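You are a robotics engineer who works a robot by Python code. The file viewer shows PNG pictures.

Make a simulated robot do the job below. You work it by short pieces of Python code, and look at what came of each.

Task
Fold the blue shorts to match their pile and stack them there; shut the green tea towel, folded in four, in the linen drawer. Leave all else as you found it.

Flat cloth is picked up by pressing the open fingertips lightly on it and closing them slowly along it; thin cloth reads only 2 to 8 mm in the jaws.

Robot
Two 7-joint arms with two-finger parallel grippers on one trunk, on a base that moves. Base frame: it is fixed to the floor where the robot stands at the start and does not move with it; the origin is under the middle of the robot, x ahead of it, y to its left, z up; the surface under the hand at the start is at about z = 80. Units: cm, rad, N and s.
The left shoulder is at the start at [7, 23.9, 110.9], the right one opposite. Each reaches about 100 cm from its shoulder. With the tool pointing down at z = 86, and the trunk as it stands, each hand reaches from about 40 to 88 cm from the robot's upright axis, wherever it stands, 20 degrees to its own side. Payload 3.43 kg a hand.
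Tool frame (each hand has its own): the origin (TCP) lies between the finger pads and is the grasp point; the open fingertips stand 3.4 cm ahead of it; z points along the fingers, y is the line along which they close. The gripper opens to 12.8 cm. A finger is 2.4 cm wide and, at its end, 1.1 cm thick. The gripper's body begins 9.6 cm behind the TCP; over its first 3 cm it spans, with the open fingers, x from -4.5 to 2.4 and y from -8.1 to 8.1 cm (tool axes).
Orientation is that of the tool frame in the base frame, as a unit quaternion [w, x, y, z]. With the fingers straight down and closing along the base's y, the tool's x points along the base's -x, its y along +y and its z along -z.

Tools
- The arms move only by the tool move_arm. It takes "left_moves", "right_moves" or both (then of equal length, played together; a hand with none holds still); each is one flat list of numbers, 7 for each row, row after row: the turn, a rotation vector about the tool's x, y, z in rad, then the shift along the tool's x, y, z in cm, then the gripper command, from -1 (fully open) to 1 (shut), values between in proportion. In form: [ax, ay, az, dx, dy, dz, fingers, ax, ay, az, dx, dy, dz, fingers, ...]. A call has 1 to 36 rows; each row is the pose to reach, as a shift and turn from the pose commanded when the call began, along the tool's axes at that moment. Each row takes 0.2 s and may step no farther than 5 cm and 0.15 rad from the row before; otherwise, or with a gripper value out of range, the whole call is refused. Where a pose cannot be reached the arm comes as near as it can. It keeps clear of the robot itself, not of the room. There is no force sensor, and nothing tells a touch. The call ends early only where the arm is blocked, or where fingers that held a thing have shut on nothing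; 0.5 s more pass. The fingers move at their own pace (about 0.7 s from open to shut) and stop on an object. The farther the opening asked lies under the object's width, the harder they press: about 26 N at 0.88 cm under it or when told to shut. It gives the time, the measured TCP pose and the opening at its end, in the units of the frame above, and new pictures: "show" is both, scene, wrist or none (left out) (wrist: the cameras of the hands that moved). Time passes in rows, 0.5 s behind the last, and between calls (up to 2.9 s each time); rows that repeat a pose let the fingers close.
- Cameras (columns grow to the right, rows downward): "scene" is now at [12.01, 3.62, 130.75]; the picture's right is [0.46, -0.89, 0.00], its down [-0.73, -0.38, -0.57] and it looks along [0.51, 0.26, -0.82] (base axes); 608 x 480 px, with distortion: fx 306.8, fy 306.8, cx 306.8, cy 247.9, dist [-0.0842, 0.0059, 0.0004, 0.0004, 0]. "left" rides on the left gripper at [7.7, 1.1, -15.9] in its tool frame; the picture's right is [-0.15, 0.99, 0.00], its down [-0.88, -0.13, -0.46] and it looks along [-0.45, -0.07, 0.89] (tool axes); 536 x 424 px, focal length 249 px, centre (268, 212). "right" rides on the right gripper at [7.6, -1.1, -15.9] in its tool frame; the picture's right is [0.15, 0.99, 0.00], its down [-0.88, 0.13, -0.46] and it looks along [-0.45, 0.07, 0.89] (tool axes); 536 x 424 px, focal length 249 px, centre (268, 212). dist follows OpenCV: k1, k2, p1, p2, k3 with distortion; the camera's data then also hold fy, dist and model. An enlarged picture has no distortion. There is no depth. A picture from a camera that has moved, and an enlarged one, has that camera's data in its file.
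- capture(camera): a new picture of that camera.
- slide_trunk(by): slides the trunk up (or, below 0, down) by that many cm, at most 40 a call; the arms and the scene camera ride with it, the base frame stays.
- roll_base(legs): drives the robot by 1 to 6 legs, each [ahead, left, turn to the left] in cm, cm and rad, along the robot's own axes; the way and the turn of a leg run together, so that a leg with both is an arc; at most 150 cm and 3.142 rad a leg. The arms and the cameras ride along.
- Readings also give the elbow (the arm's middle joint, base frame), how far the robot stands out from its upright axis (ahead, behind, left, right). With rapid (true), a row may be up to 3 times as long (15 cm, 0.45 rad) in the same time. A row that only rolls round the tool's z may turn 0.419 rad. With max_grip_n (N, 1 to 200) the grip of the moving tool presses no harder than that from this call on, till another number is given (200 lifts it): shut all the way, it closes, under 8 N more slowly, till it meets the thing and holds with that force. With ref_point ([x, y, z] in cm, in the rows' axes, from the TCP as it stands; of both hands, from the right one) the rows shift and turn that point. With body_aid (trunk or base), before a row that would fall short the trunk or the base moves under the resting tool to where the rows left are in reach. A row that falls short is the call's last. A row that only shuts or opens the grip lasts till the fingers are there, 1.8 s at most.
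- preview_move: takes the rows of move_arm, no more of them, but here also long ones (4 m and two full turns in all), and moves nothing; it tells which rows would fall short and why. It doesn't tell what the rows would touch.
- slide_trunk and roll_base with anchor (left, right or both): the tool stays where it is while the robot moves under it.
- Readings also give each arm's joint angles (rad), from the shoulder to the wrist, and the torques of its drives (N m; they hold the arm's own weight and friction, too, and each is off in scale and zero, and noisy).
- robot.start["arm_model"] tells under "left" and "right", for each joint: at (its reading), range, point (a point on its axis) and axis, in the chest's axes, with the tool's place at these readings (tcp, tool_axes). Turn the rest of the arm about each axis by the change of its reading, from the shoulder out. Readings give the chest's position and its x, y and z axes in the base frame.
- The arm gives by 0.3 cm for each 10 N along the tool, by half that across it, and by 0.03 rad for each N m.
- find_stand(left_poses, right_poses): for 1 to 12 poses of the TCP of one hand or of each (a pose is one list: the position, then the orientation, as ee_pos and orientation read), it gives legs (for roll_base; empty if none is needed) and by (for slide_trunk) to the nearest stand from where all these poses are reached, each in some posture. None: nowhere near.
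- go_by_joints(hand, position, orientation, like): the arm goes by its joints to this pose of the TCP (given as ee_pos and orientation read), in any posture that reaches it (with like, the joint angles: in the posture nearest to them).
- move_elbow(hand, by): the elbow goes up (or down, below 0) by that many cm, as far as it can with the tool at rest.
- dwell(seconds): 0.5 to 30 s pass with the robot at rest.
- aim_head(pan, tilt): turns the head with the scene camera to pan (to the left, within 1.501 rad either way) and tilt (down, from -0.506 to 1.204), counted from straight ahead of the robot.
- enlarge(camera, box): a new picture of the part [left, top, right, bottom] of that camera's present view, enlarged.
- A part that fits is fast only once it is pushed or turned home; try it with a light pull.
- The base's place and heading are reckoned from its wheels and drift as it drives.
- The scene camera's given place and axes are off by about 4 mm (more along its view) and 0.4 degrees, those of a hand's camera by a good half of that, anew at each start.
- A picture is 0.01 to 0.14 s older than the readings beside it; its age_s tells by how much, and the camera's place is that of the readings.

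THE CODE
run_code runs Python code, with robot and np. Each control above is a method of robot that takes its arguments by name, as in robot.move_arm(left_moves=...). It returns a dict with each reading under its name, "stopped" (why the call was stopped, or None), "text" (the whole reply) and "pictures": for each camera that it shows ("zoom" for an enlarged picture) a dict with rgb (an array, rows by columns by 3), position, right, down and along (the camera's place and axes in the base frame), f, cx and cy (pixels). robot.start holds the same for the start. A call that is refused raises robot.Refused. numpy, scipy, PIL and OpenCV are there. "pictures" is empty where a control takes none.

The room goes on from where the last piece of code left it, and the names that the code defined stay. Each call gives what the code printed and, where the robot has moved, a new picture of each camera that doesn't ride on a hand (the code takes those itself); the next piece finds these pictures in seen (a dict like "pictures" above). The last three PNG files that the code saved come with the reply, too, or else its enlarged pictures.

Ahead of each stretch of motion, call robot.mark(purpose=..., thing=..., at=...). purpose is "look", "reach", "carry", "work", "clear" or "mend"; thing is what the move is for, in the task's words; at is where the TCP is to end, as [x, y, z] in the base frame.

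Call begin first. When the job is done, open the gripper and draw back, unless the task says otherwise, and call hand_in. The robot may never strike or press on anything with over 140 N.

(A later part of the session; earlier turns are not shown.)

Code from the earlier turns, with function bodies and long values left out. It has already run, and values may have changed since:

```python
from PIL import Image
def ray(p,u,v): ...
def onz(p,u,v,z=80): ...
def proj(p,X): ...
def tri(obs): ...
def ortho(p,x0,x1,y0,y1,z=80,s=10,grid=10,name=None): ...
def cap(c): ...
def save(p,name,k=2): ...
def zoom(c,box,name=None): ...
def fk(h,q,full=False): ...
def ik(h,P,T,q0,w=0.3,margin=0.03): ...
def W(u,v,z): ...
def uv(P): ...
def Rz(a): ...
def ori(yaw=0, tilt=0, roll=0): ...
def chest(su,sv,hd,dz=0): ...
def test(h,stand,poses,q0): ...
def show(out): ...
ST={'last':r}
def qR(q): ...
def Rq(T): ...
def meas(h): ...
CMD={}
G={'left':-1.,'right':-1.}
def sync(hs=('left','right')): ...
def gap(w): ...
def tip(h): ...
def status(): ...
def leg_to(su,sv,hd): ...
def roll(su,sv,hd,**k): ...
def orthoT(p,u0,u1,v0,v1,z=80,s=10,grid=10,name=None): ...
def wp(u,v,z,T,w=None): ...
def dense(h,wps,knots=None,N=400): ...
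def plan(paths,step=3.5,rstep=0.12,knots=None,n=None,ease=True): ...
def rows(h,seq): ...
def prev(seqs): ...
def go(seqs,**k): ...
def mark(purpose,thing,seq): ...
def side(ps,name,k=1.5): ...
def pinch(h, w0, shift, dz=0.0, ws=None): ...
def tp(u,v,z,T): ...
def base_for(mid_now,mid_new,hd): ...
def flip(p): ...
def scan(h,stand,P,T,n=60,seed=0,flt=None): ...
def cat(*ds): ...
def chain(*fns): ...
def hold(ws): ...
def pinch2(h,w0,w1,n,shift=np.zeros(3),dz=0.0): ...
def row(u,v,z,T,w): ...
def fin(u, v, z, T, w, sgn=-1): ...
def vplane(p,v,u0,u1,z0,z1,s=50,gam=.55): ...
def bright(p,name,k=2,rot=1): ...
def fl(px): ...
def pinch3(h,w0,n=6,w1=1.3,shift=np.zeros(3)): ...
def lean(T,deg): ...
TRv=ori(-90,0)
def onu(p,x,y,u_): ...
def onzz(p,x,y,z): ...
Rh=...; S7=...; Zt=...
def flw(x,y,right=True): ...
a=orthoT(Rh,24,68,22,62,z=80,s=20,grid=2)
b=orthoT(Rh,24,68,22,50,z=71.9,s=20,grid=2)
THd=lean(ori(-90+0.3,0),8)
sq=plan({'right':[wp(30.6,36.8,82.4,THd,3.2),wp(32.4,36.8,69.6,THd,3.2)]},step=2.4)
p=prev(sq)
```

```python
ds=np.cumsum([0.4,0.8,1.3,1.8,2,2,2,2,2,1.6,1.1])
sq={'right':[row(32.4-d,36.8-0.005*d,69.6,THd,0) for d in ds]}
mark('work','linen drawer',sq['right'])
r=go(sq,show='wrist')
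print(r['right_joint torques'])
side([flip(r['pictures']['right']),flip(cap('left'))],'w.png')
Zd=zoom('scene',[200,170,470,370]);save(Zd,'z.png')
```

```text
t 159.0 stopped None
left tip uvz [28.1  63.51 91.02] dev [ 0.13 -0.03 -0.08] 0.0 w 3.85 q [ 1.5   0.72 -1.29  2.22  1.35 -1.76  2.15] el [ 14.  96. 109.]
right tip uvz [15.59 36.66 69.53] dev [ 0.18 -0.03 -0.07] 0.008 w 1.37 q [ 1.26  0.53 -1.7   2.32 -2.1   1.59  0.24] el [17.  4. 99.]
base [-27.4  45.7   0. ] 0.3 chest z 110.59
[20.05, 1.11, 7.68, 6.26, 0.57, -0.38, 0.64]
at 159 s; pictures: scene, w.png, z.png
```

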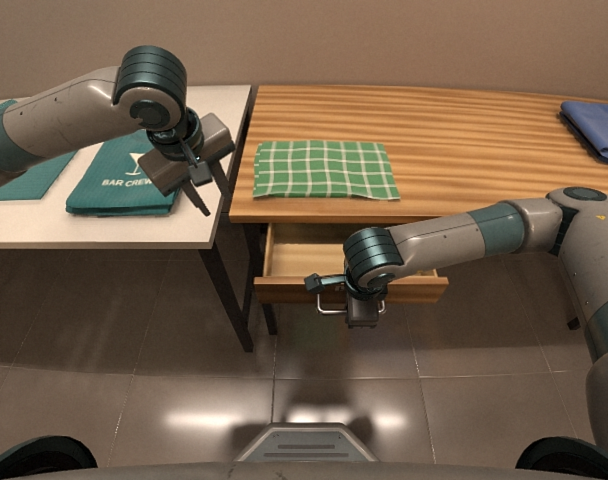

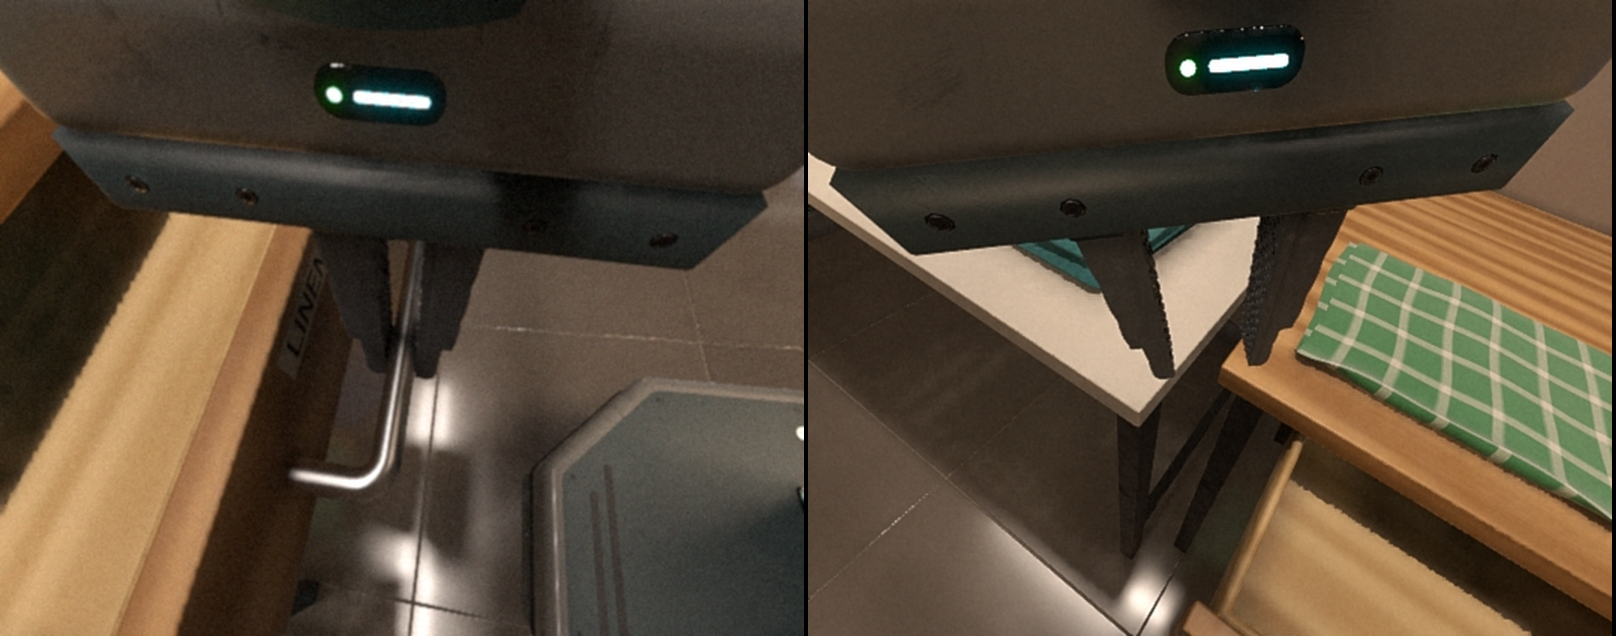

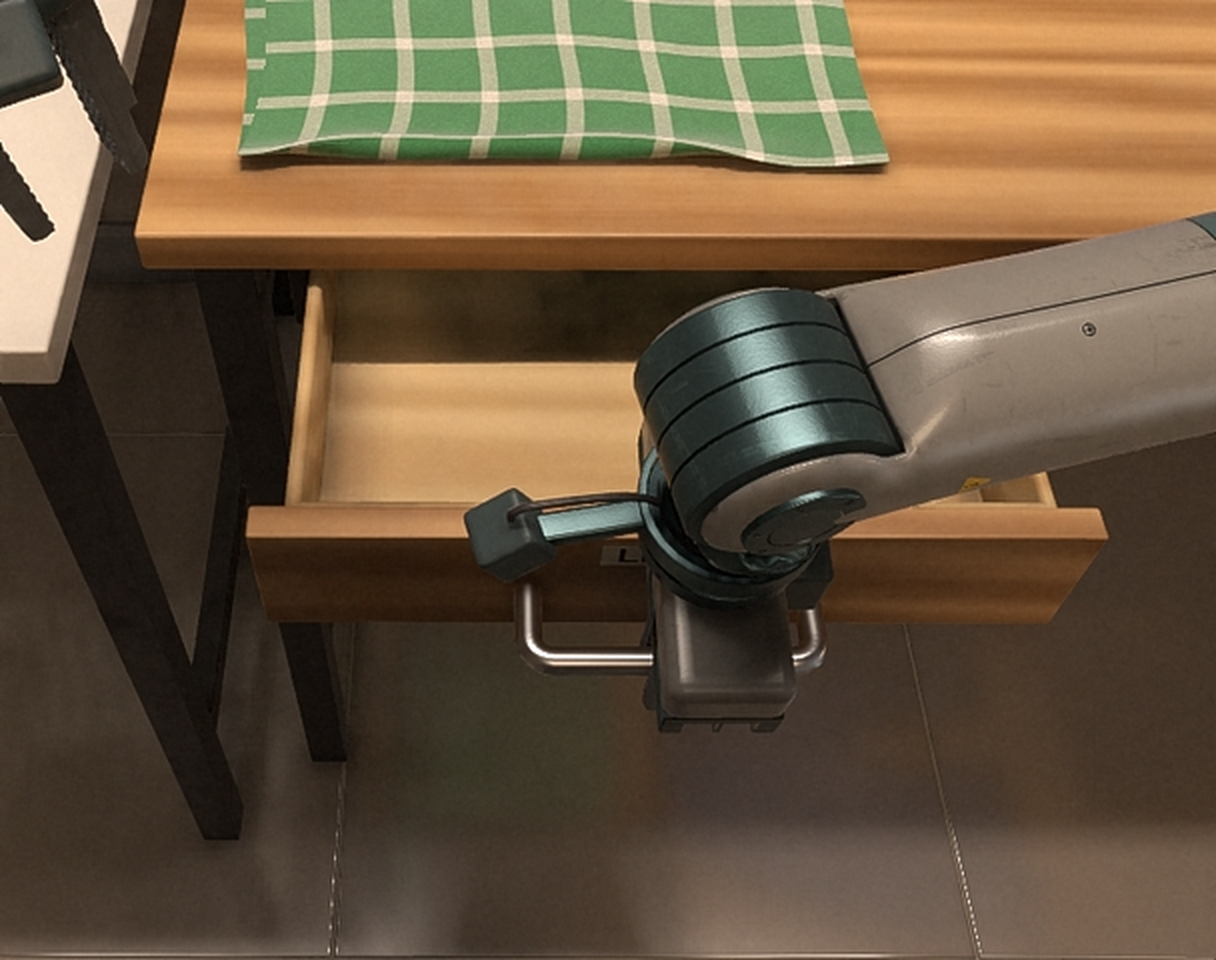

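```python
ds=17+np.cumsum([0.6,1,1,1,1,1,0.9,0.8,0.7,0.5])
seq=[]
for i,d in enumerate(ds):
    ln=8-6*(i+1)/len(ds);T=lean(ori(-89.7,0),ln)
    bar=W(32.1-d,36.8-0.005*d,71.88);tp_=uv(bar+2.3*T[:,2])
    seq.append(row(tp_[0],tp_[1],tp_[2],T,0))
sq={'right':seq};p=prev(sq)
if 'every row' in p['text']:
    mark('work','linen drawer',sq['right'])
    r=go(sq,show='wrist')
    print(r['right_joint torques'])
    Lc=cap('left')
    side([flip(r['pictures']['right']),flip(Lc)],'w.png')
    Zd=zoom('scene',[200,170,490,390]);save(Zd,'z.png')
```

```text
10 rows; every row is in reach
t 161.7 stopped None
left tip uvz [28.09 63.52 91.  ] dev [ 0.13 -0.03 -0.1 ] 0.003 w 3.85 q [ 1.5   0.72 -1.29  2.22  1.35 -1.76  2.15] el [ 14.  96. 109.]
right tip uvz [ 6.79 36.62 69.55] dev [ 0.09 -0.04 -0.03] 0.008 w 1.37 q [ 1.2   0.49 -1.72  2.47 -2.06  1.65  0.41] el [17.  5. 96.]
base [-27.4  45.7   0. ] 0.3 chest z 110.73
[19.61, 0.55, 7.13, 7.04, 0.33, -0.67, 0.5]
at 162 s; pictures: scene, w.png, z.png
```

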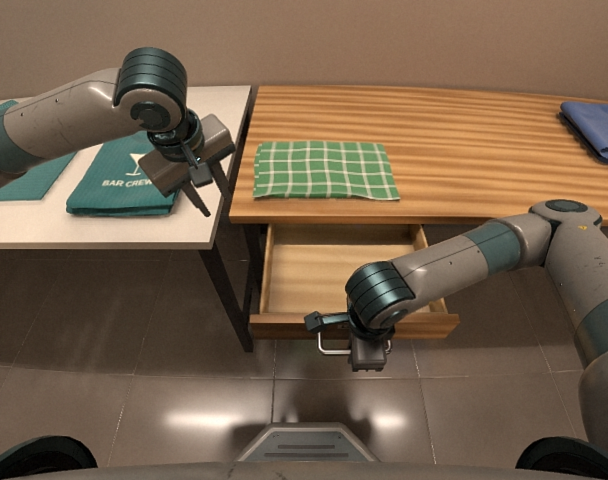

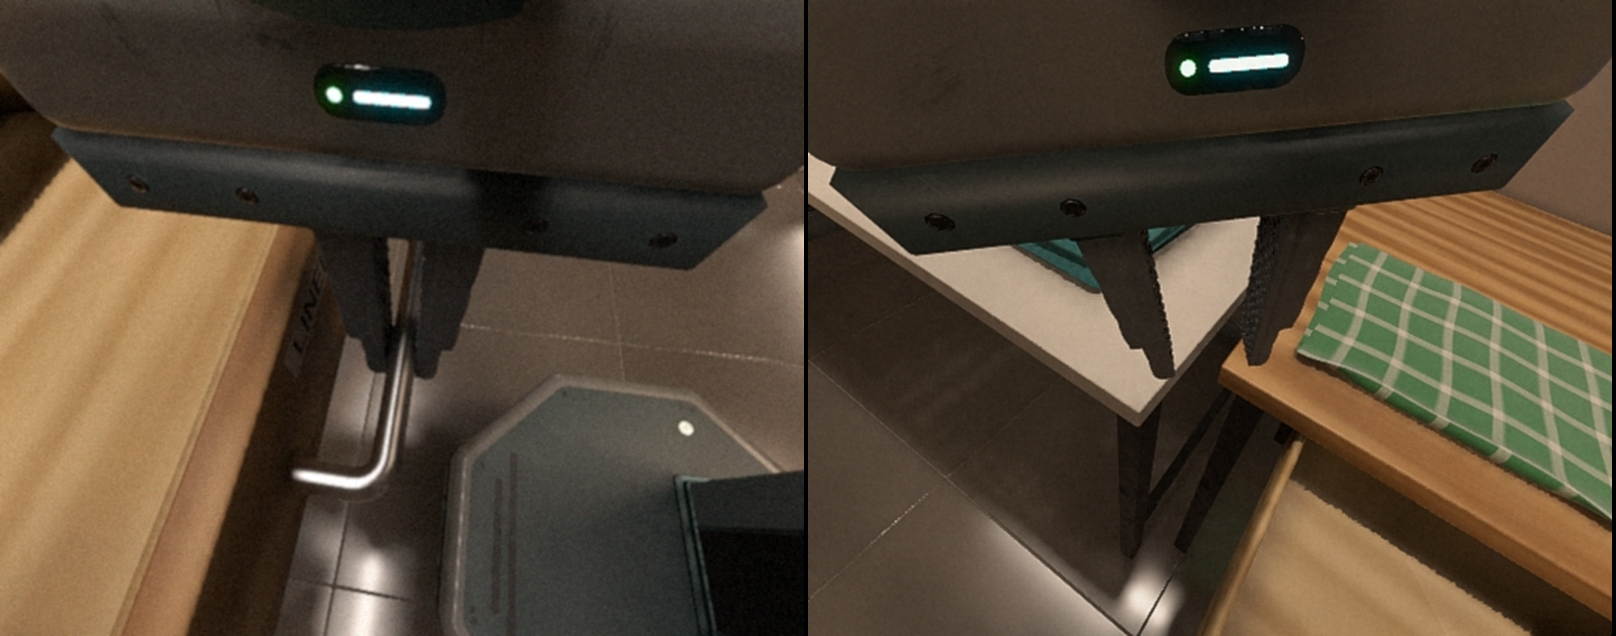

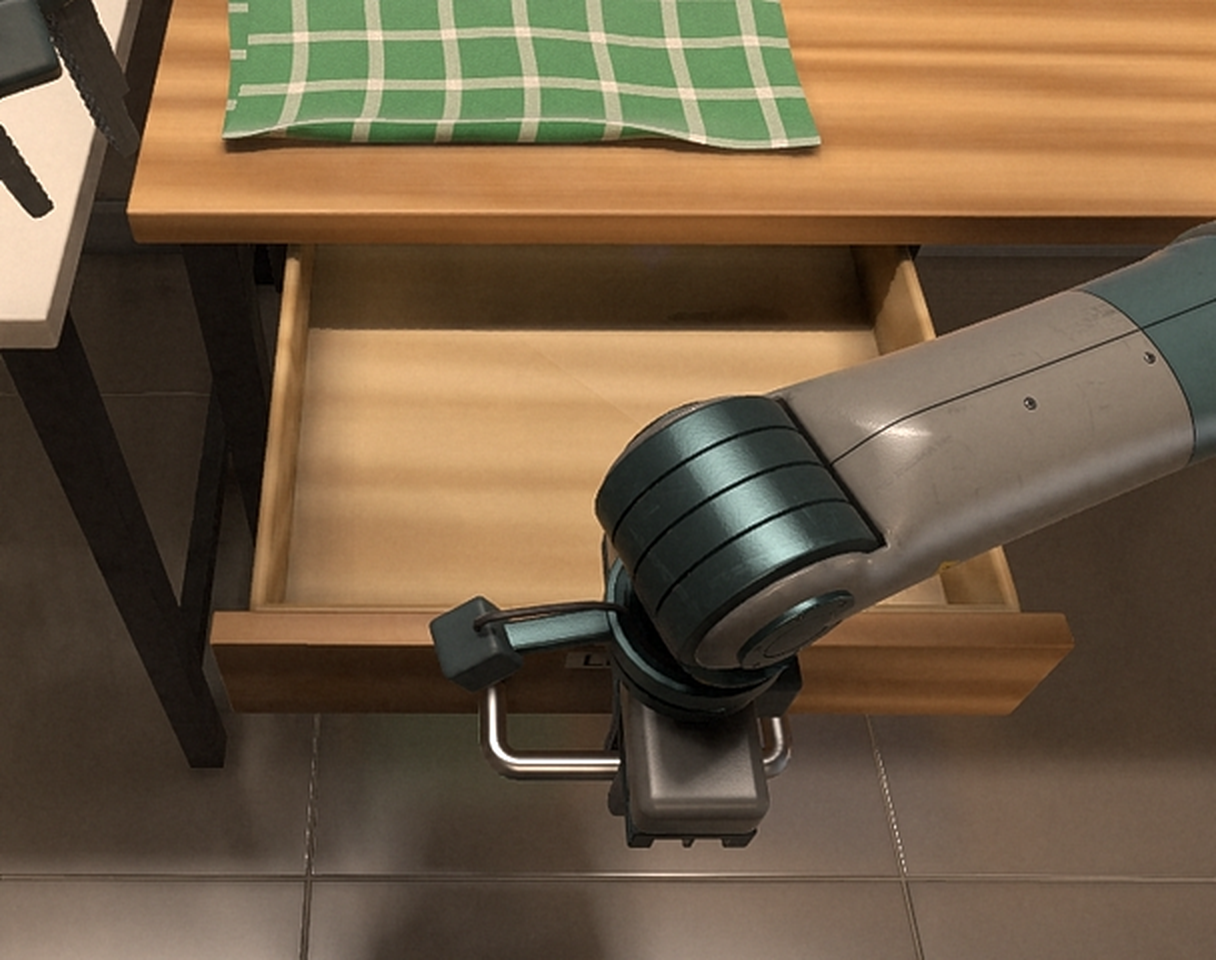

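```python
Lz=zoom('left',[170,0,290,150]);Image.fromarray(flip(Lz)['rgb']).resize((1072,848),Image.LANCZOS).save('z1.png')
X,e=tri([(Zd,310/2,329/2),(Lc,*flw(1289,480))]);print('floor/shadow',uv(X).round(2),e)
for z in (69.5,70,70.5): print(z,[onzz(Zd,x/2,y/2,z) for x,y in [(310,329),(287,590),(872,330),(940,575)]])
for z in (75,76,77): print(z,[onzz(Zd,x/2,y/2,z) for x,y in [(290,250),(303,250),(254,600),(272,600),(905,255),(1003,590),(213,643),(220,613),(1073,645),(400,606)]])
Zt=zoom('scene',[240,125,415,215])
a=orthoT(Zt,36,70,20,66,z=80.3,s=22,grid=2,name='o0.png')
```

```text
floor/shadow [34.15 54.45 71.44] [0.23, 0.23]
69.5 [array([35.49, 54.86, 69.5 ]), array([17.09, 54.76, 69.5 ]), array([35.7 , 18.83, 69.5 ]), array([18.29, 18.69, 69.5 ])]
70 [array([35.09, 54.79, 70.  ]), array([16.84, 54.69, 70.  ]), array([35.29, 19.05, 70.  ]), array([18.03, 18.91, 70.  ])]
70.5 [array([34.68, 54.72, 70.5 ]), array([16.59, 54.62, 70.5 ]), array([34.89, 19.27, 70.5 ]), array([17.77, 19.14, 70.5 ])]
75 [array([37.29, 55.76, 75.  ]), array([37.3 , 54.96, 75.  ]), array([13.75, 55.58, 75.  ]), array([13.76, 54.68, 75.  ]), array([37.18, 18.  , 75.  ]), array([14.59, 18.19, 75.  ]), array([11.46, 57.33, 75.  ]), array([13.04, 57.18, 75.  ]), array([11.68, 15.6 , 75.  ]), array([13.49, 48.31, 75.  ])]
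76 [array([36.38, 55.59, 76.  ]), array([36.39, 54.8 , 76.  ]), array([13.26, 55.41, 76.  ]), array([13.26, 54.53, 76.  ]), array([36.27, 18.5 , 76.  ]), array([14.08, 18.69, 76.  ]), array([11.  , 57.13, 76.  ]), array([12.56, 56.98, 76.  ]), array([11.22, 16.14, 76.  ]), array([12.99, 48.27, 76.  ])]
77 [array([35.46, 55.42, 77.  ]), array([35.47, 54.65, 77.  ]), array([12.76, 55.24, 77.  ]), array([12.77, 54.37, 77.  ]), array([35.36, 19.  , 77.  ]), array([13.57, 19.18, 77.  ]), array([10.55, 56.93, 77.  ]), array([12.07, 56.79, 77.  ]), array([10.77, 16.68, 77.  ]), array([12.5 , 48.23, 77.  ])]
at 162 s; pictures: z1.png, o0.png
```

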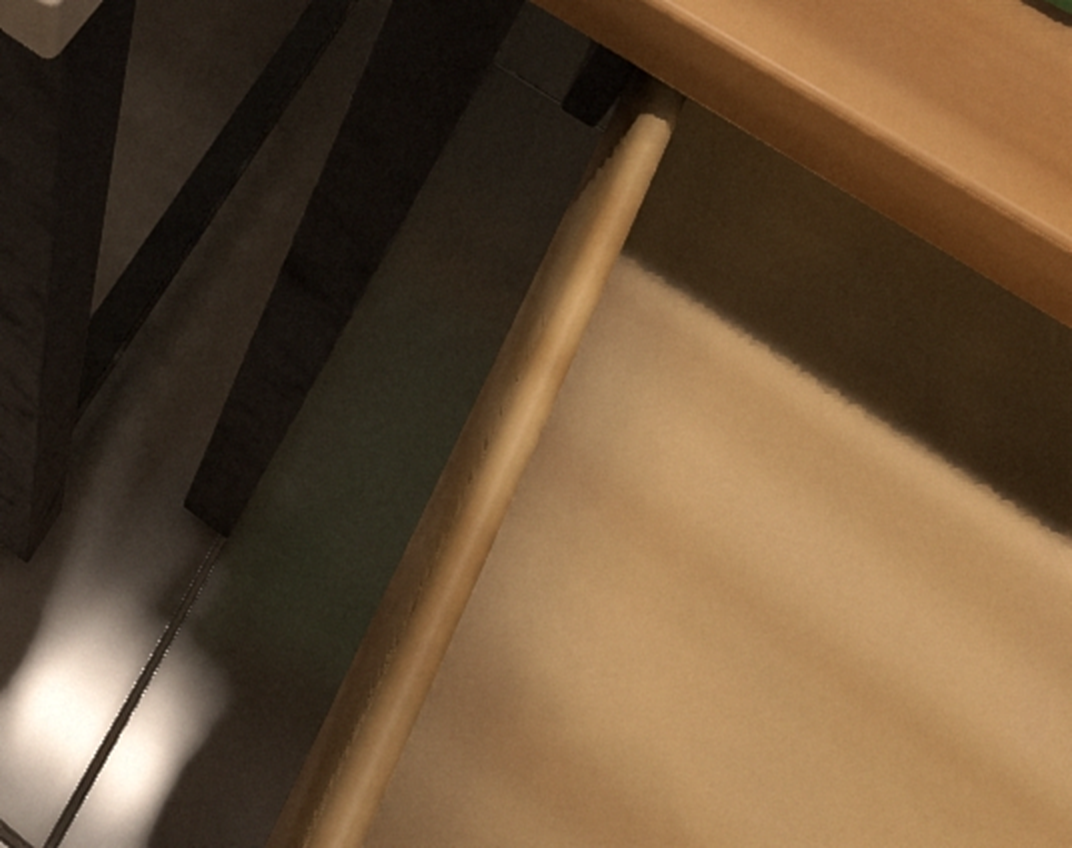

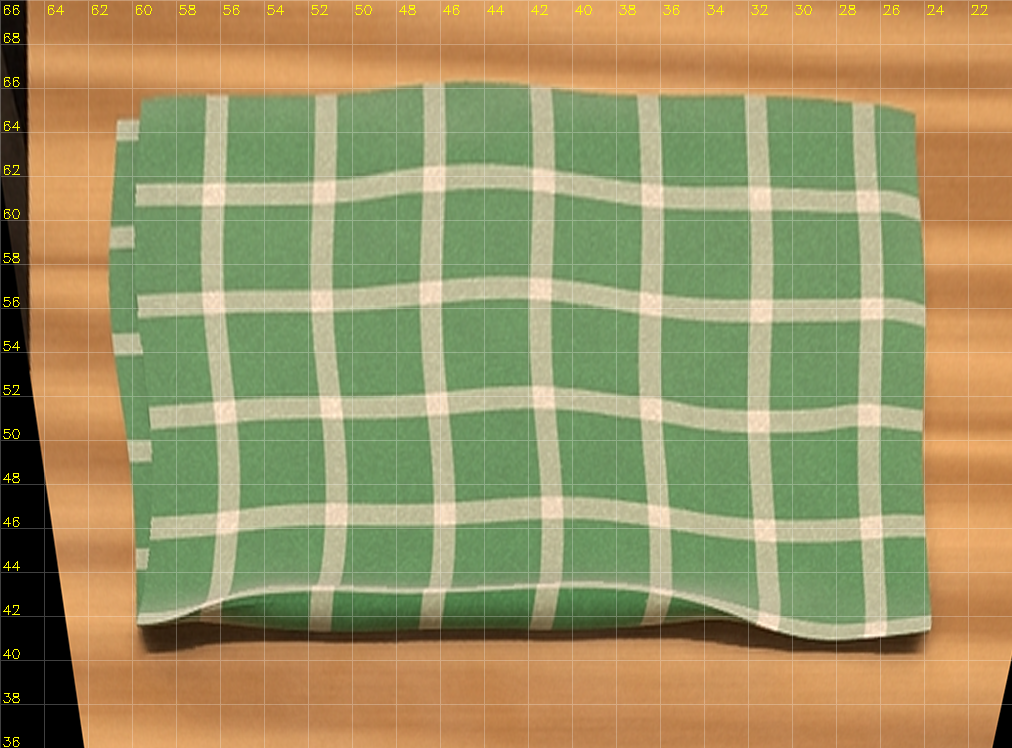

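```python
TF=ori(0,28);TN=ori(0,43)
T0=CMD['right'][1];t0=uv(CMD['right'][0]+3.4*T0[:,2])
a,b=chain(lambda:{'left':[CMD['left']+(G['left'],)],'right':[(CMD['right'][0],T0,gap(3.4))]},
 lambda:plan({'left':[wp(28,63,91,lean(ori(32,0),22),4.4),wp(29,61,91,ori(15,32),5),wp(35,53,89,ori(3,41),5),wp(44,42.0,84,TN,5)],
              'right':[wp(t0[0],36.6,79,T0,3.4),wp(24,37,87,ori(-58,12),4.5),wp(52,40.5,88,ori(-10,26),5),wp(63.5,42.4,84,TF,5)]},step=4.2,rstep=0.14,knots=[0,0.18,0.45,0.8,1]))
sq=cat(a,b);p=prev(sq)
def segd(a0,a1,b0,b1):
    ts=np.linspace(0,1,25);Aa=a0+ts[:,None]*(a1-a0);Bb=b0+ts[:,None]*(b1-b0)
    return np.linalg.norm(Aa[:,None]-Bb[None],axis=-1).min()
def armgap(sq,stand):
    c,C=chest(*stand);q={h:np.array(ST['last'][h+'_joint angles']) for h in sq};out=[]
    for i in range(len(sq['left'])):
        L={}
        for h in sq:
            P,T,_=sq[h][i];q[h],e,er=ik(h,C.T@(P-c),C.T@T,q[h]);pts=fk(h,q[h],True)[2]
            el=C@pts[3]+c;wr=C@pts[5]+c;cam=P+T@np.array([7.7,0,-15.9])
            L[h]=[(el,wr,5.5),(wr,P-T[:,2]*10,5.5),(P-T[:,2]*11-T[:,1]*6,P-T[:,2]*11+T[:,1]*6,3.8),(P-T[:,2]*10,P+T[:,2]*3.4,2),(cam,cam+1e-3,3)]
        out.append(round(float(min(segd(a[0],a[1],b[0],b[1])-a[2]-b[2] for a in L['left'] for b in L['right'])),1))
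    return out
STD=(-27.4,45.7,0.3,0)
print(armgap(sq,STD))
```

```text
21 rows; right hand would fall short: row 4 (row 4: joint 4 at its end (1 is at the shoulder); short by 3.9 cm and 0.0 rad; another posture of the arm reaches the last pose; with body_aid the robot looks for a place from which the rows are in reach)
[18.2, 17.5, 15.9, 13.3, 10.9, 8.0, 6.0, 4.9, 2.8, 0.7, -0.6, -1.0, -0.5, 0.8, 2.5, 4.3, 5.9, 5.8, 5.2, 4.4, 2.9]
at 162 s; pictures: scene
```

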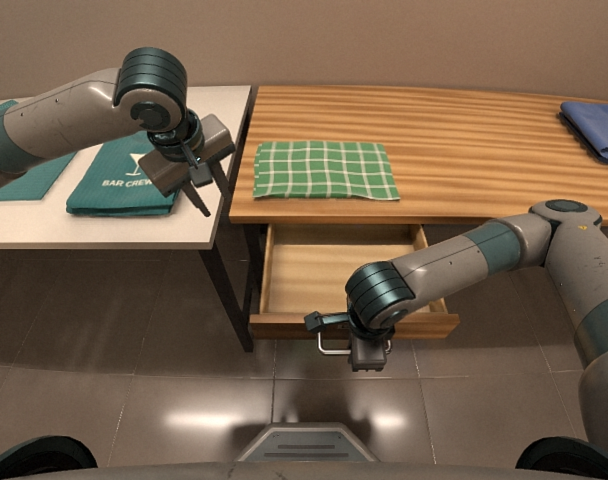

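```python
a,b=chain(lambda:{'left':[CMD['left']+(G['left'],)],'right':[(CMD['right'][0],T0,gap(3.2))]},
 lambda:plan({'left':[wp(28,64,91,lean(ori(36,0),20),4),wp(28,65,91,lean(ori(28,0),24),4.4),wp(28.5,65,91,ori(12,33),5),wp(34,57,89,ori(3,41),5),wp(44,42.0,84,TN,5)],
              'right':[wp(6.8,38,74.2,lean(ori(-90,8),1),3.2),wp(9,38,80.5,lean(ori(-85,10),1),3.4),wp(27,33,87,ori(-50,13),4.5),wp(53,37.5,88,ori(-8,26),5),wp(63.5,42.4,84,TF,5)]},step=4.2,rstep=0.14,knots=[0,0.12,0.24,0.5,0.78,1]))
sq=cat(a,b);p=prev(sq)
print(armgap(sq,STD))
print([uv(P+3.4*T[:,2]).round(1).tolist() for P,T,g in sq['right'][:8]])
```

```text
21 rows; every row is in reach
[18.2, 15.9, 12.3, 11.4, 9.3, 8.8, 9.7, 9.3, 9.0, 9.0, 8.9, 8.8, 8.9, 9.2, 9.8, 10.1, 9.3, 8.4, 6.5, 4.6, 2.8]
[[6.7, 36.7, 69.6], [6.7, 37.3, 71.0], [6.8, 38.0, 74.3], [7.8, 38.0, 78.3], [9.8, 37.9, 81.4], [13.0, 36.8, 83.3], [16.7, 35.4, 84.8], [20.6, 34.1, 86.0]]
at 162 s; pictures: scene
```

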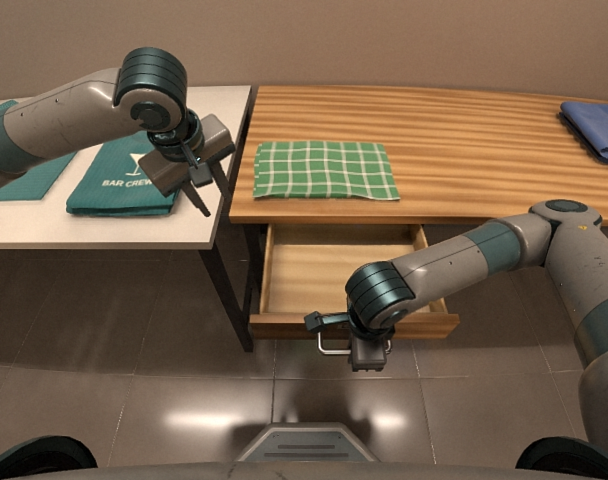

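```python
status()
p=cap('scene'); save(p,'s.png')
print({k:len(v) for k,v in sq.items()})
```

```text
t 161.7 stopped None
left tip uvz [28.09 63.52 91.  ] dev [ 0.13 -0.03 -0.1 ] 0.003 w 3.85 q [ 1.5   0.72 -1.29  2.22  1.35 -1.76  2.15] el [ 14.  96. 109.]
right tip uvz [ 6.79 36.62 69.55] dev [ 0.09 -0.04 -0.03] 0.008 w 1.37 q [ 1.2   0.49 -1.72  2.47 -2.06  1.65  0.41] el [17.  5. 96.]
base [-27.4  45.7   0. ] 0.3 chest z 110.73
{'left': 21, 'right': 21}
at 162 s; pictures: s.png
```

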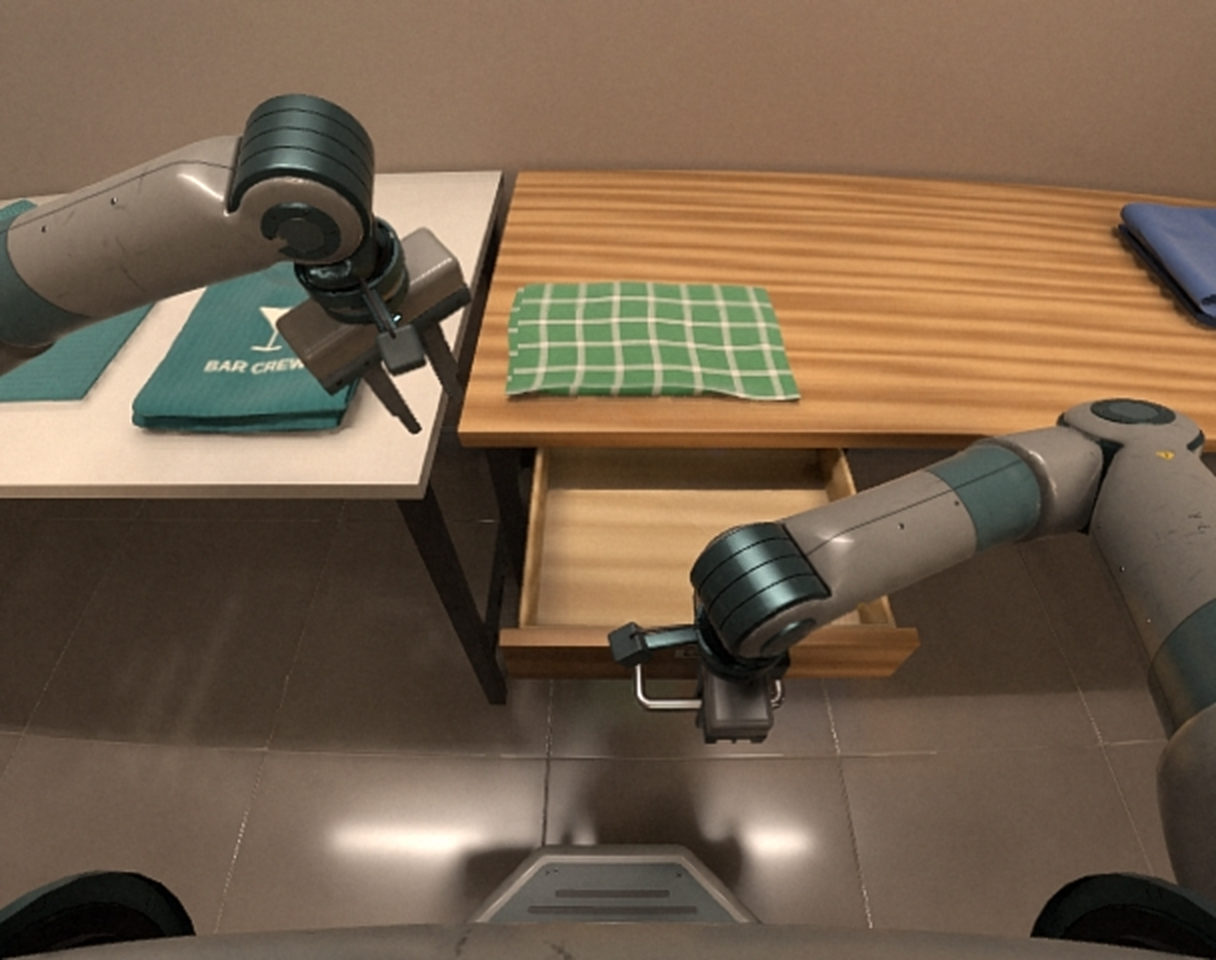

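```python
def tp_(r): return np.round(uv(r[0]+3.4*r[1][:,2]),1)
for i in range(len(sq['left'])):
    print(i,tp_(sq['left'][i]),np.round(sq['left'][i][2],2),tp_(sq['right'][i]),np.round(sq['right'][i][2],2))
p=prev(sq)
```

```text
0 [28.  63.5 91.1] 0.38 [ 6.7 36.7 69.6] 0.5
1 [28.  63.7 91. ] 0.38 [ 6.7 37.3 71. ] 0.5
2 [28. 64. 91.] 0.37 [ 6.8 38.  74.3] 0.5
3 [28.  64.7 91. ] 0.34 [ 7.8 38.  78.3] 0.48
4 [28. 65. 91.] 0.3 [ 9.8 37.9 81.4] 0.45
5 [28.1 65.  91. ] 0.28 [13.  36.8 83.3] 0.41
6 [28.1 65.  91. ] 0.26 [16.7 35.4 84.8] 0.38
7 [28.3 65.  91. ] 0.25 [20.6 34.1 86. ] 0.35
8 [28.4 65.  91. ] 0.23 [24.7 33.2 86.7] 0.32
9 [28.6 64.9 91. ] 0.22 [28.9 33.1 87.1] 0.29
10 [29.1 64.3 90.8] 0.22 [33.3 33.4 87.4] 0.28
11 [29.8 63.3 90.6] 0.22 [37.6 34.1 87.6] 0.27
12 [30.7 62.  90.3] 0.22 [41.9 34.8 87.8] 0.25
13 [31.7 60.4 89.9] 0.22 [46.1 35.7 87.9] 0.24
14 [33.  58.5 89.4] 0.22 [50.4 36.8 88. ] 0.23
15 [34.5 56.2 88.8] 0.22 [54.1 37.9 88. ] 0.22
16 [36.8 52.8 87.7] 0.22 [57.6 39.1 87.3] 0.22
17 [39.1 49.4 86.6] 0.22 [60.  40.2 86.4] 0.22
18 [41.3 46.1 85.4] 0.22 [61.9 41.2 85.3] 0.22
19 [43.1 43.4 84.5] 0.22 [63.  42.  84.4] 0.22
20 [44. 42. 84.] 0.22 [63.5 42.4 84. ] 0.22
21 rows; every row is in reach
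at 162 s; pictures: scene
```

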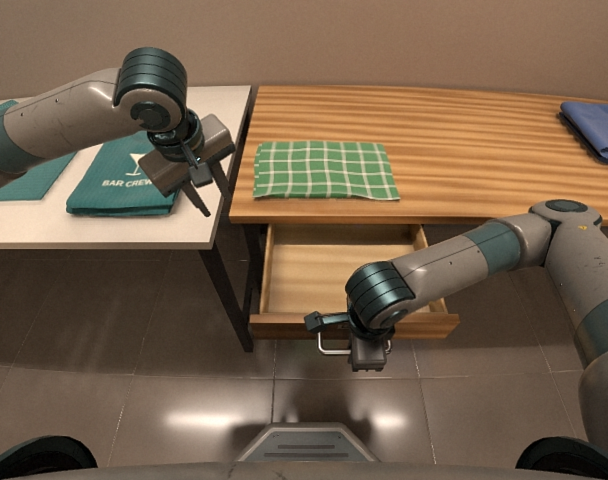

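```python
mark('reach','green tea towel',sq['right'])
r=go(sq,show='wrist')
side([r['pictures']['left'],r['pictures']['right']],'w.png')
```

```text
t 167.2 stopped None
left tip uvz [44.03 41.93 83.91] dev [ 0.03 -0.08 -0.09] 0.003 w 5.08 q [ 1.47  0.2  -1.62  1.78  0.7  -1.54  1.6 ] el [ 22.  75. 106.]
right tip uvz [63.68 42.3  83.94] dev [ 0.19 -0.1  -0.05] 0.004 w 4.82 q [ 1.57  0.06 -1.67  0.77 -1.84  1.14 -2.34] el [ 23.  23. 110.]
base [-27.4  45.7   0. ] 0.3 chest z 110.46
at 167 s; pictures: scene, w.png
```

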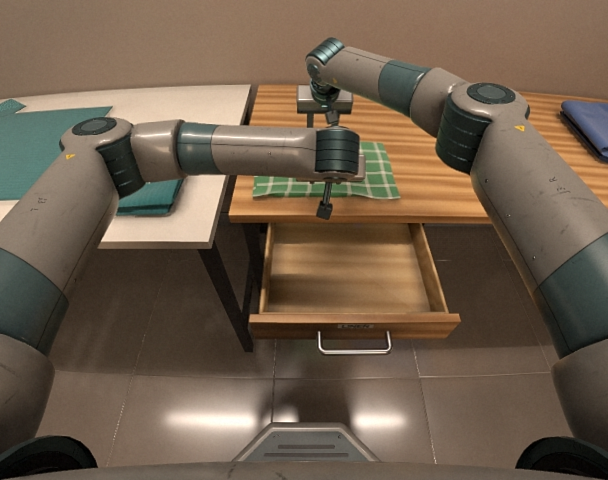

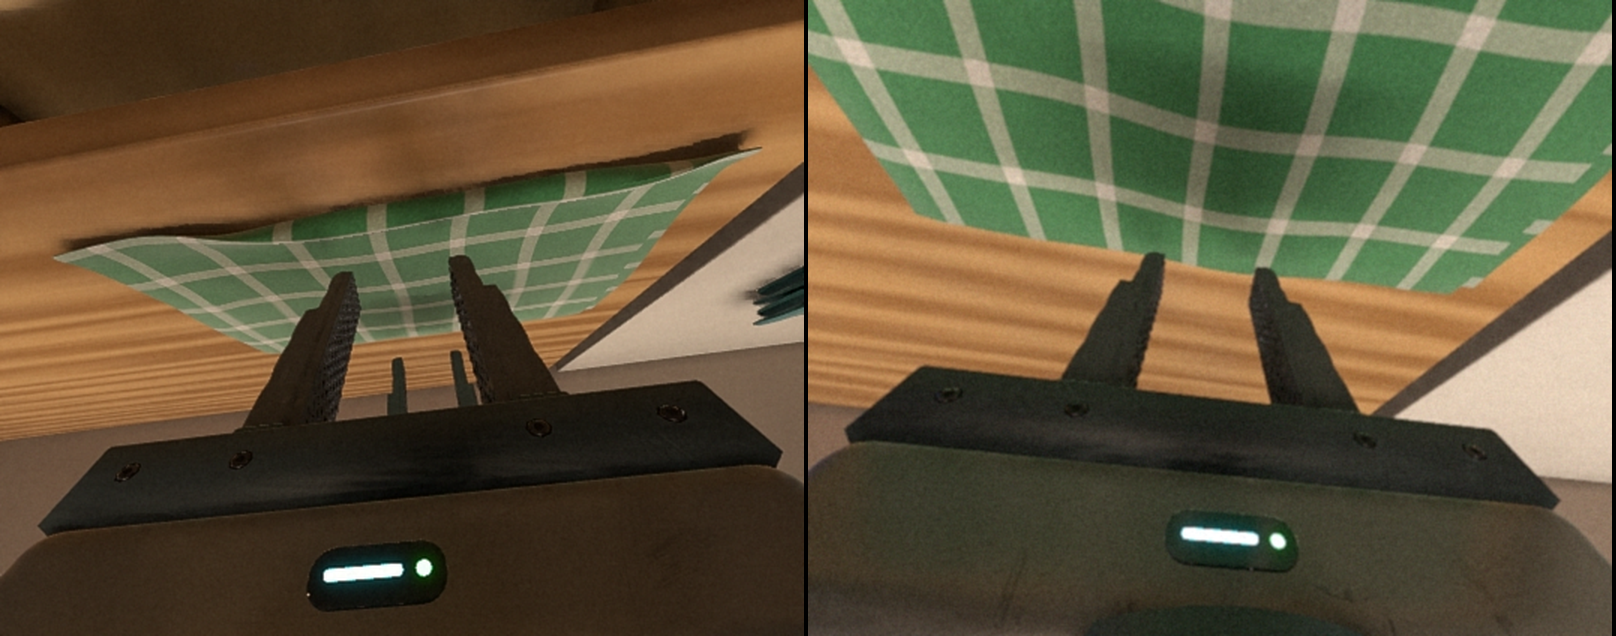

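```python
pl=r['pictures']['left'];pr=r['pictures']['right']
for n,(x,y),z in [('L near-right corner',(56,257),80.7),('L near-left corner',(762,148),80.7),('L lip mid',(400,224),81.8),('L lip bottom',(400,200),80.2)]:
    print(n,onzz(pl,x/1.5,y/1.5,z))
for n,(x,y),z in [('R far-right',(916-808,213),80.6),('R far-left',(1455-808,293),80.6),('R stripe end',(1190-808,264),80.6)]:
    print(n,onzz(pr,x/1.5,y/1.5,z))
orthoT(pr,48,72,18,66,z=80.6,s=20,grid=5,name='o.png')
zoom('left',[20,60,520,260],'z.png')
```

```text
L near-right corner [41.37 23.4  80.7 ]
L near-left corner [41.37 60.2  80.7 ]
L lip mid [41.52 42.34 81.8 ]
L lip bottom [41.71 42.48 80.2 ]
R far-right [64.92 24.45 80.6 ]
R far-left [65.23 58.86 80.6 ]
R stripe end [66.01 41.09 80.6 ]
at 167 s; pictures: o.png, z.png
```

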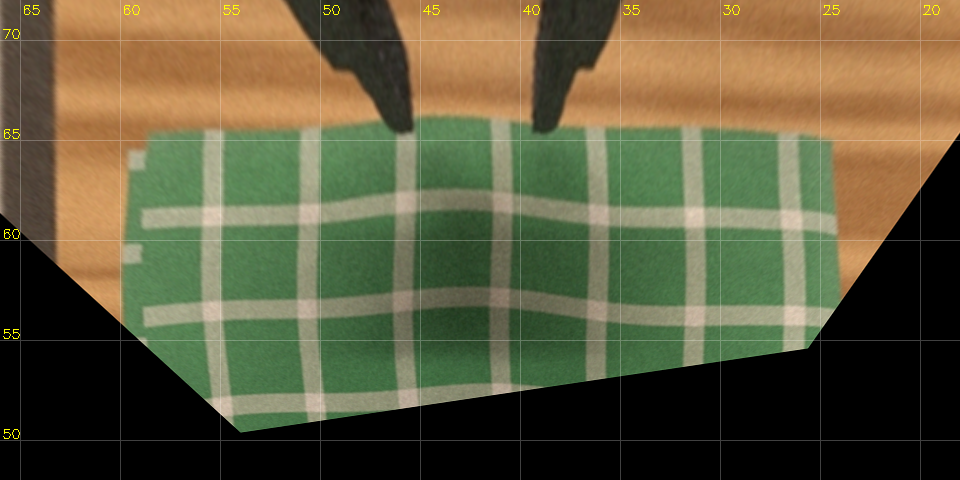

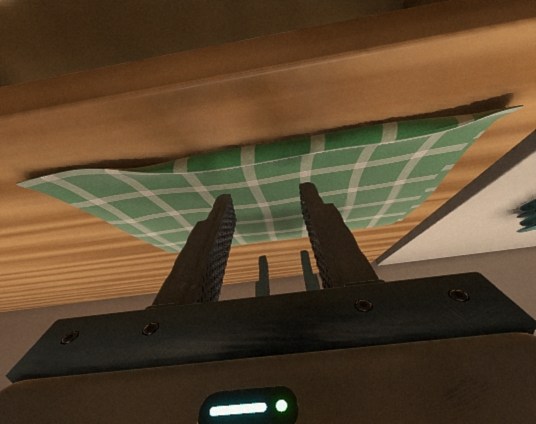

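```python
a=plan({'left':[wp(44.7,41.85,80.5,TN,5)],'right':[wp(63.8,42.0,80.3,TF,5)]},n=3,ease=False)
mark('reach','green tea towel',a['right'])
r=go(a,show='wrist')
side([r['pictures']['left'],r['pictures']['right']],'w.png')
```

```text
t 168.5 stopped None
left tip uvz [44.74 41.8  80.99] dev [ 0.01 -0.05  0.46] 0.013 w 4.82 q [ 1.42  0.19 -1.64  1.74  0.64 -1.5   1.6 ] el [ 22.  75. 104.]
right tip uvz [63.84 42.06 80.83] dev [0.03 0.06 0.53] 0.004 w 4.82 q [ 1.53  0.05 -1.68  0.74 -1.86  1.09 -2.35] el [ 23.  23. 108.]
base [-27.4  45.7   0. ] 0.4 chest z 110.49
at 169 s; pictures: scene, w.png
```

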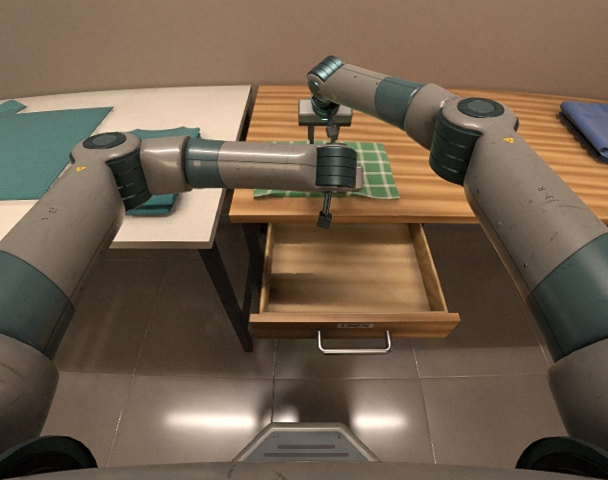

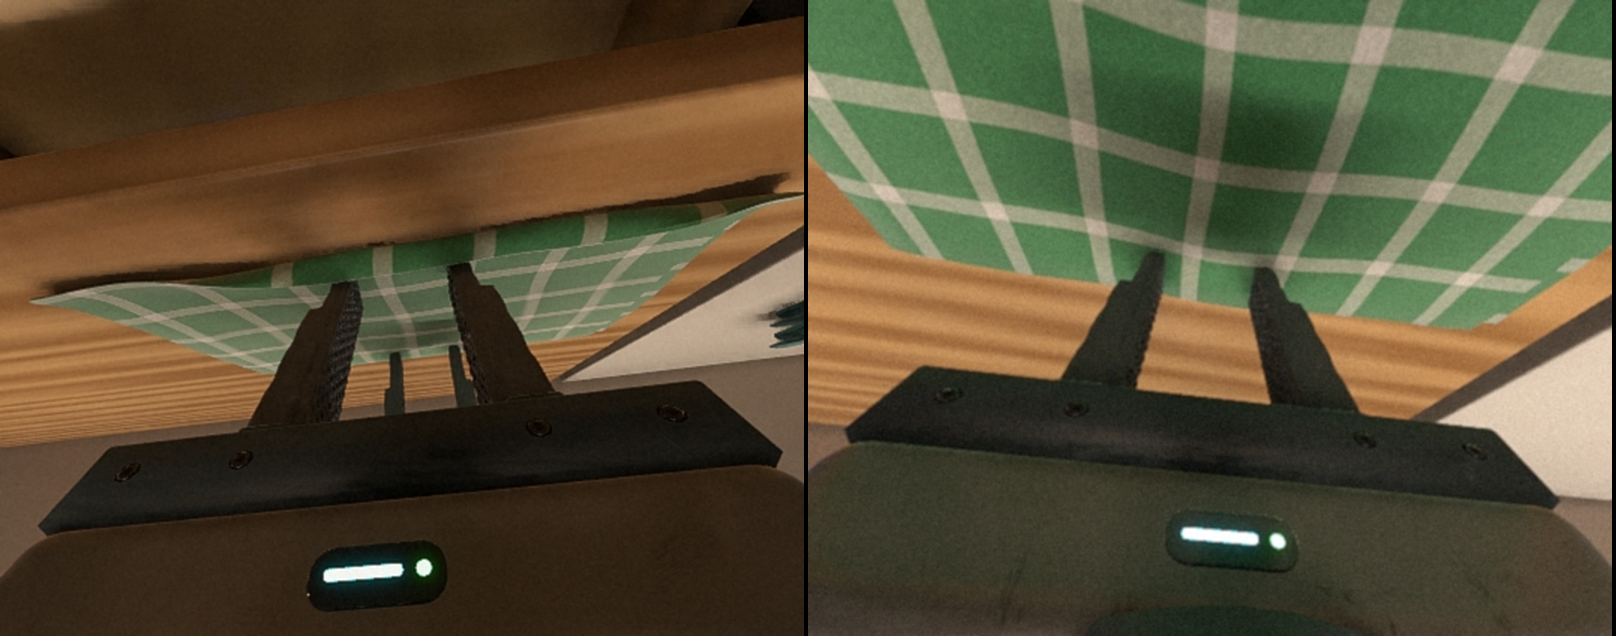

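```python
a={h:pinch3(h,5) for h in ('left','right')}
mark('reach','green tea towel',a['right'])
r=go(a,show='wrist')
side([r['pictures']['left'],r['pictures']['right']],'w.png')
```

```text
t 171.8 stopped None
left tip uvz [44.77 41.72 80.99] dev [ 0.04 -0.12  0.46] 0.013 w 1.04 q [ 1.41  0.19 -1.64  1.73  0.64 -1.5   1.6 ] el [ 22.  75. 104.]
right tip uvz [63.89 41.98 80.86] dev [ 0.06 -0.02  0.55] 0.013 w 0.76 q [ 1.53  0.06 -1.68  0.75 -1.87  1.09 -2.34] el [ 23.  23. 108.]
base [-27.4  45.7   0. ] 0.3 chest z 110.47
at 172 s; pictures: scene, w.png
```

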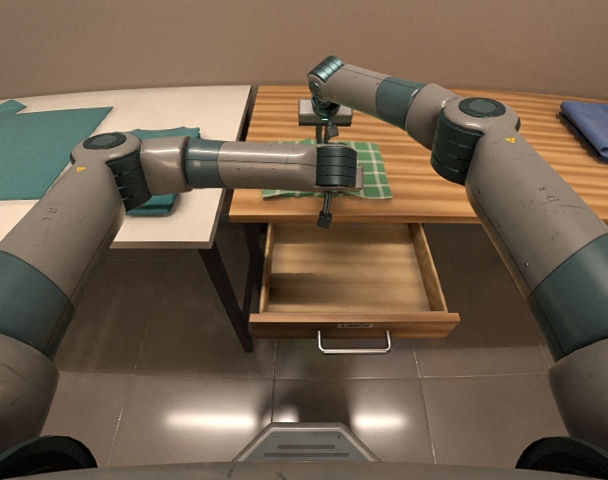

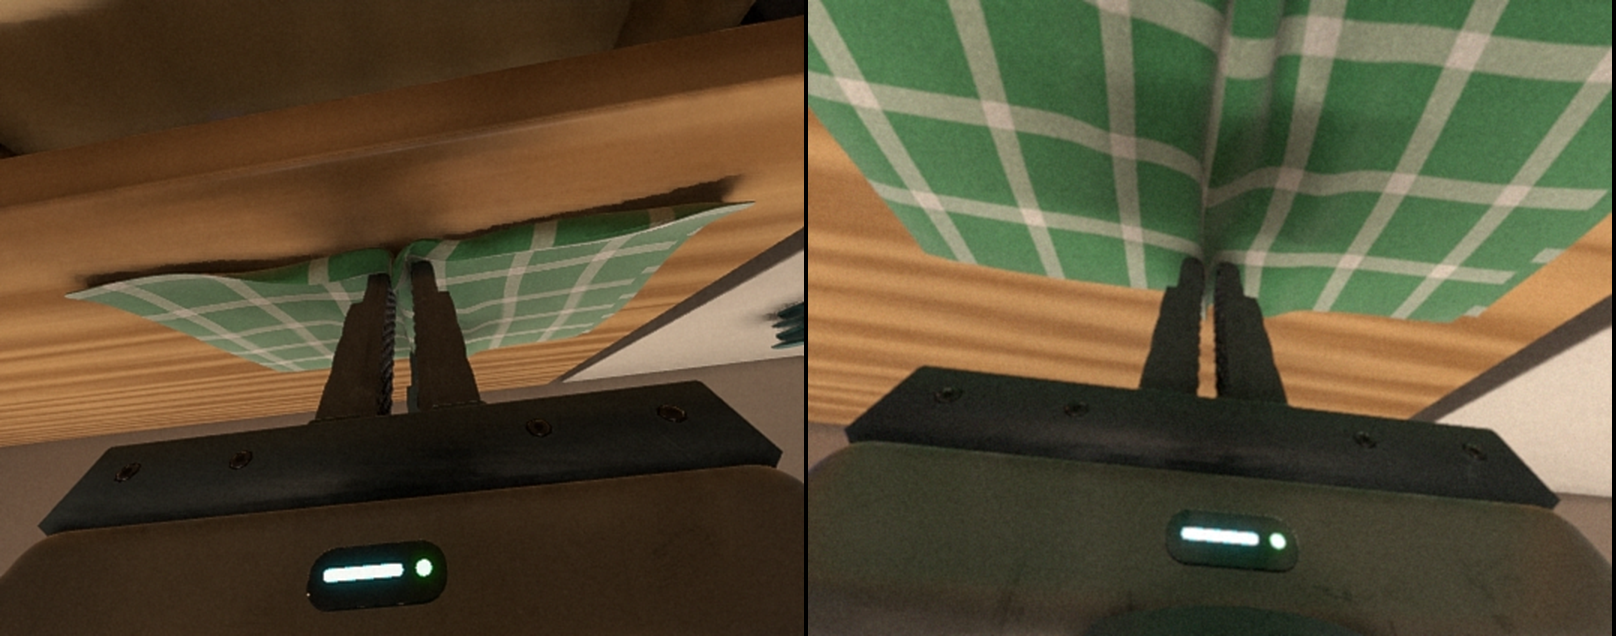

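```python
pr=r['pictures']['right']
P,T=meas('right')
def ray(p,x,y):
    d=np.array(p['along'])+np.array(p['right'])*(x-p['cx'])/p['f']+np.array(p['down'])*(y-p['cy'])/p['f'];return np.array(p['position']),d
for n,(x,y) in [('tip in',(1215,264)),('tip out',(1238,268)),('step lo',(1244,296)),('step hi',(1258,299)),('base out',(1287,403)),('base in',(1230,398))]:
    o,d=ray(pr,(x-808)/1.5,y/1.5);o=T.T@(o-P);d=T.T@d;t=(1.2-o[0])/d[0];print(n,(o+t*d).round(2))
def handpts(P,T,w):
    pts=[]
    for z in np.linspace(3.4,-9.6,27):
        th=np.interp(-z,[-3.4,-0.5,0,6,9.6],[1.1,1.2,1.7,2.0,2.3])
        for sy in(-1,1):
            for x in(-1.2,1.2):
                pts+=[[x,sy*(w/2+th),z],[x,sy*w/2,z]]
    for y in np.linspace(-8.1,8.1,33):
        for x in(-4.5,2.4):
            for z in(-9.6,-12.6): pts.append([x,y,z])
    for dx in(-2,2):
        for dy in(-2.5,2.5):
            for dz in(-2,2): pts.append([7.7+dx,dy,-15.9+dz])
    return np.array([uv(P+T@np.array(p)) for p in pts])
BOX={'panel':([10.6,15.5,66],[12.1,58,77.1]),'front':([12.1,17.5,68],[13.3,56,76]),'wallL':([12,54.7,68],[50,56,76]),'wallR':([12,17.5,68],[50,18.7,76]),'table':([35.8,-80,77],[100,65,80]),'white':([27,67.5,77],[100,200,80]),'floor':([13,18,68],[50,55,69.5])}
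def clear_(P,T,w):
    pts=handpts(P,T,w);o={}
    for k,(a,b) in BOX.items():
        d=np.maximum(np.maximum(np.array(a)-pts,pts-np.array(b)),0);o[k]=round(float(np.linalg.norm(d,axis=1).min()),1)
    return o
for h,v,tl in [('left',45,43),('left',45,35),('right',26,28),('right',26,24)]:
    for ln in (10,15,20,25):
        for u in (19,20):
            P_,T_,_=wp(u,v,71.2,lean(ori(-90,tl),ln));c=clear_(P_,T_,2.8);print(h,tl,ln,u,{k:c[k] for k in('panel','front','wallL','floor')})
```

```text
tip in [1.2  0.13 3.1 ]
tip out [1.2  1.37 2.98]
step lo [ 1.2   1.38 -0.7 ]
step hi [ 1.2   2.   -0.82]
base out [ 1.2  2.  -7.8]
base in [ 1.2   0.4  -7.88]
left 43 10 19 {'panel': 0.6, 'front': 1.4, 'wallL': 1.9, 'floor': 0.5}
left 43 10 20 {'panel': 0.4, 'front': 1.8, 'wallL': 1.8, 'floor': 0.5}
left 43 15 19 {'panel': 0.0, 'front': 0.9, 'wallL': 1.4, 'floor': 0.3}
left 43 15 20 {'panel': 0.0, 'front': 1.2, 'wallL': 1.2, 'floor': 0.3}
left 43 20 19 {'panel': 0.0, 'front': 0.3, 'wallL': 1.0, 'floor': 0.1}
left 43 20 20 {'panel': 0.0, 'front': 0.7, 'wallL': 0.7, 'floor': 0.1}
left 43 25 19 {'panel': 0.0, 'front': 0.0, 'wallL': 0.6, 'floor': 0.0}
left 43 25 20 {'panel': 0.0, 'front': 0.2, 'wallL': 0.2, 'floor': 0.0}
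left 35 10 19 {'panel': 2.0, 'front': 1.5, 'wallL': 3.3, 'floor': 0.6}
left 35 10 20 {'panel': 1.8, 'front': 2.4, 'wallL': 3.2, 'floor': 0.6}
left 35 15 19 {'panel': 1.4, 'front': 0.9, 'wallL': 2.8, 'floor': 0.4}
left 35 15 20 {'panel': 1.1, 'front': 1.9, 'wallL': 2.6, 'floor': 0.4}
left 35 20 19 {'panel': 0.9, 'front': 0.4, 'wallL': 2.4, 'floor': 0.2}
left 35 20 20 {'panel': 0.6, 'front': 1.3, 'wallL': 2.1, 'floor': 0.2}
left 35 25 19 {'panel': 0.2, 'front': 0.0, 'wallL': 2.0, 'floor': 0.0}
left 35 25 20 {'panel': 0.0, 'front': 0.6, 'wallL': 1.6, 'floor': 0.0}
right 28 10 19 {'panel': 2.4, 'front': 1.5, 'wallL': 13.1, 'floor': 0.7}
right 28 10 20 {'panel': 2.9, 'front': 2.5, 'wallL': 13.1, 'floor': 0.7}
right 28 15 19 {'panel': 1.8, 'front': 1.0, 'wallL': 13.0, 'floor': 0.5}
right 28 15 20 {'panel': 2.2, 'front': 1.9, 'wallL': 13.0, 'floor': 0.5}
right 28 20 19 {'panel': 1.1, 'front': 0.4, 'wallL': 12.8, 'floor': 0.3}
right 28 20 20 {'panel': 1.6, 'front': 1.3, 'wallL': 12.8, 'floor': 0.3}
right 28 25 19 {'panel': 0.3, 'front': 0.0, 'wallL': 12.4, 'floor': 0.1}
right 28 25 20 {'panel': 1.0, 'front': 0.7, 'wallL': 12.4, 'floor': 0.1}
right 24 10 19 {'panel': 2.4, 'front': 1.5, 'wallL': 14.3, 'floor': 0.8}
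right 24 10 20 {'panel': 3.4, 'front': 2.5, 'wallL': 14.3, 'floor': 0.8}
right 24 15 19 {'panel': 1.8, 'front': 1.0, 'wallL': 14.1, 'floor': 0.6}
right 24 15 20 {'panel': 2.7, 'front': 1.9, 'wallL': 14.1, 'floor': 0.6}
right 24 20 19 {'panel': 1.1, 'front': 0.4, 'wallL': 13.9, 'floor': 0.4}
right 24 20 20 {'panel': 2.0, 'front': 1.3, 'wallL': 13.9, 'floor': 0.4}
right 24 25 19 {'panel': 0.4, 'front': 0.0, 'wallL': 13.7, 'floor': 0.2}
right 24 25 20 {'panel': 1.2, 'front': 0.7, 'wallL': 13.7, 'floor': 0.2}
at 172 s; pictures: none, as the robot has not moved
```

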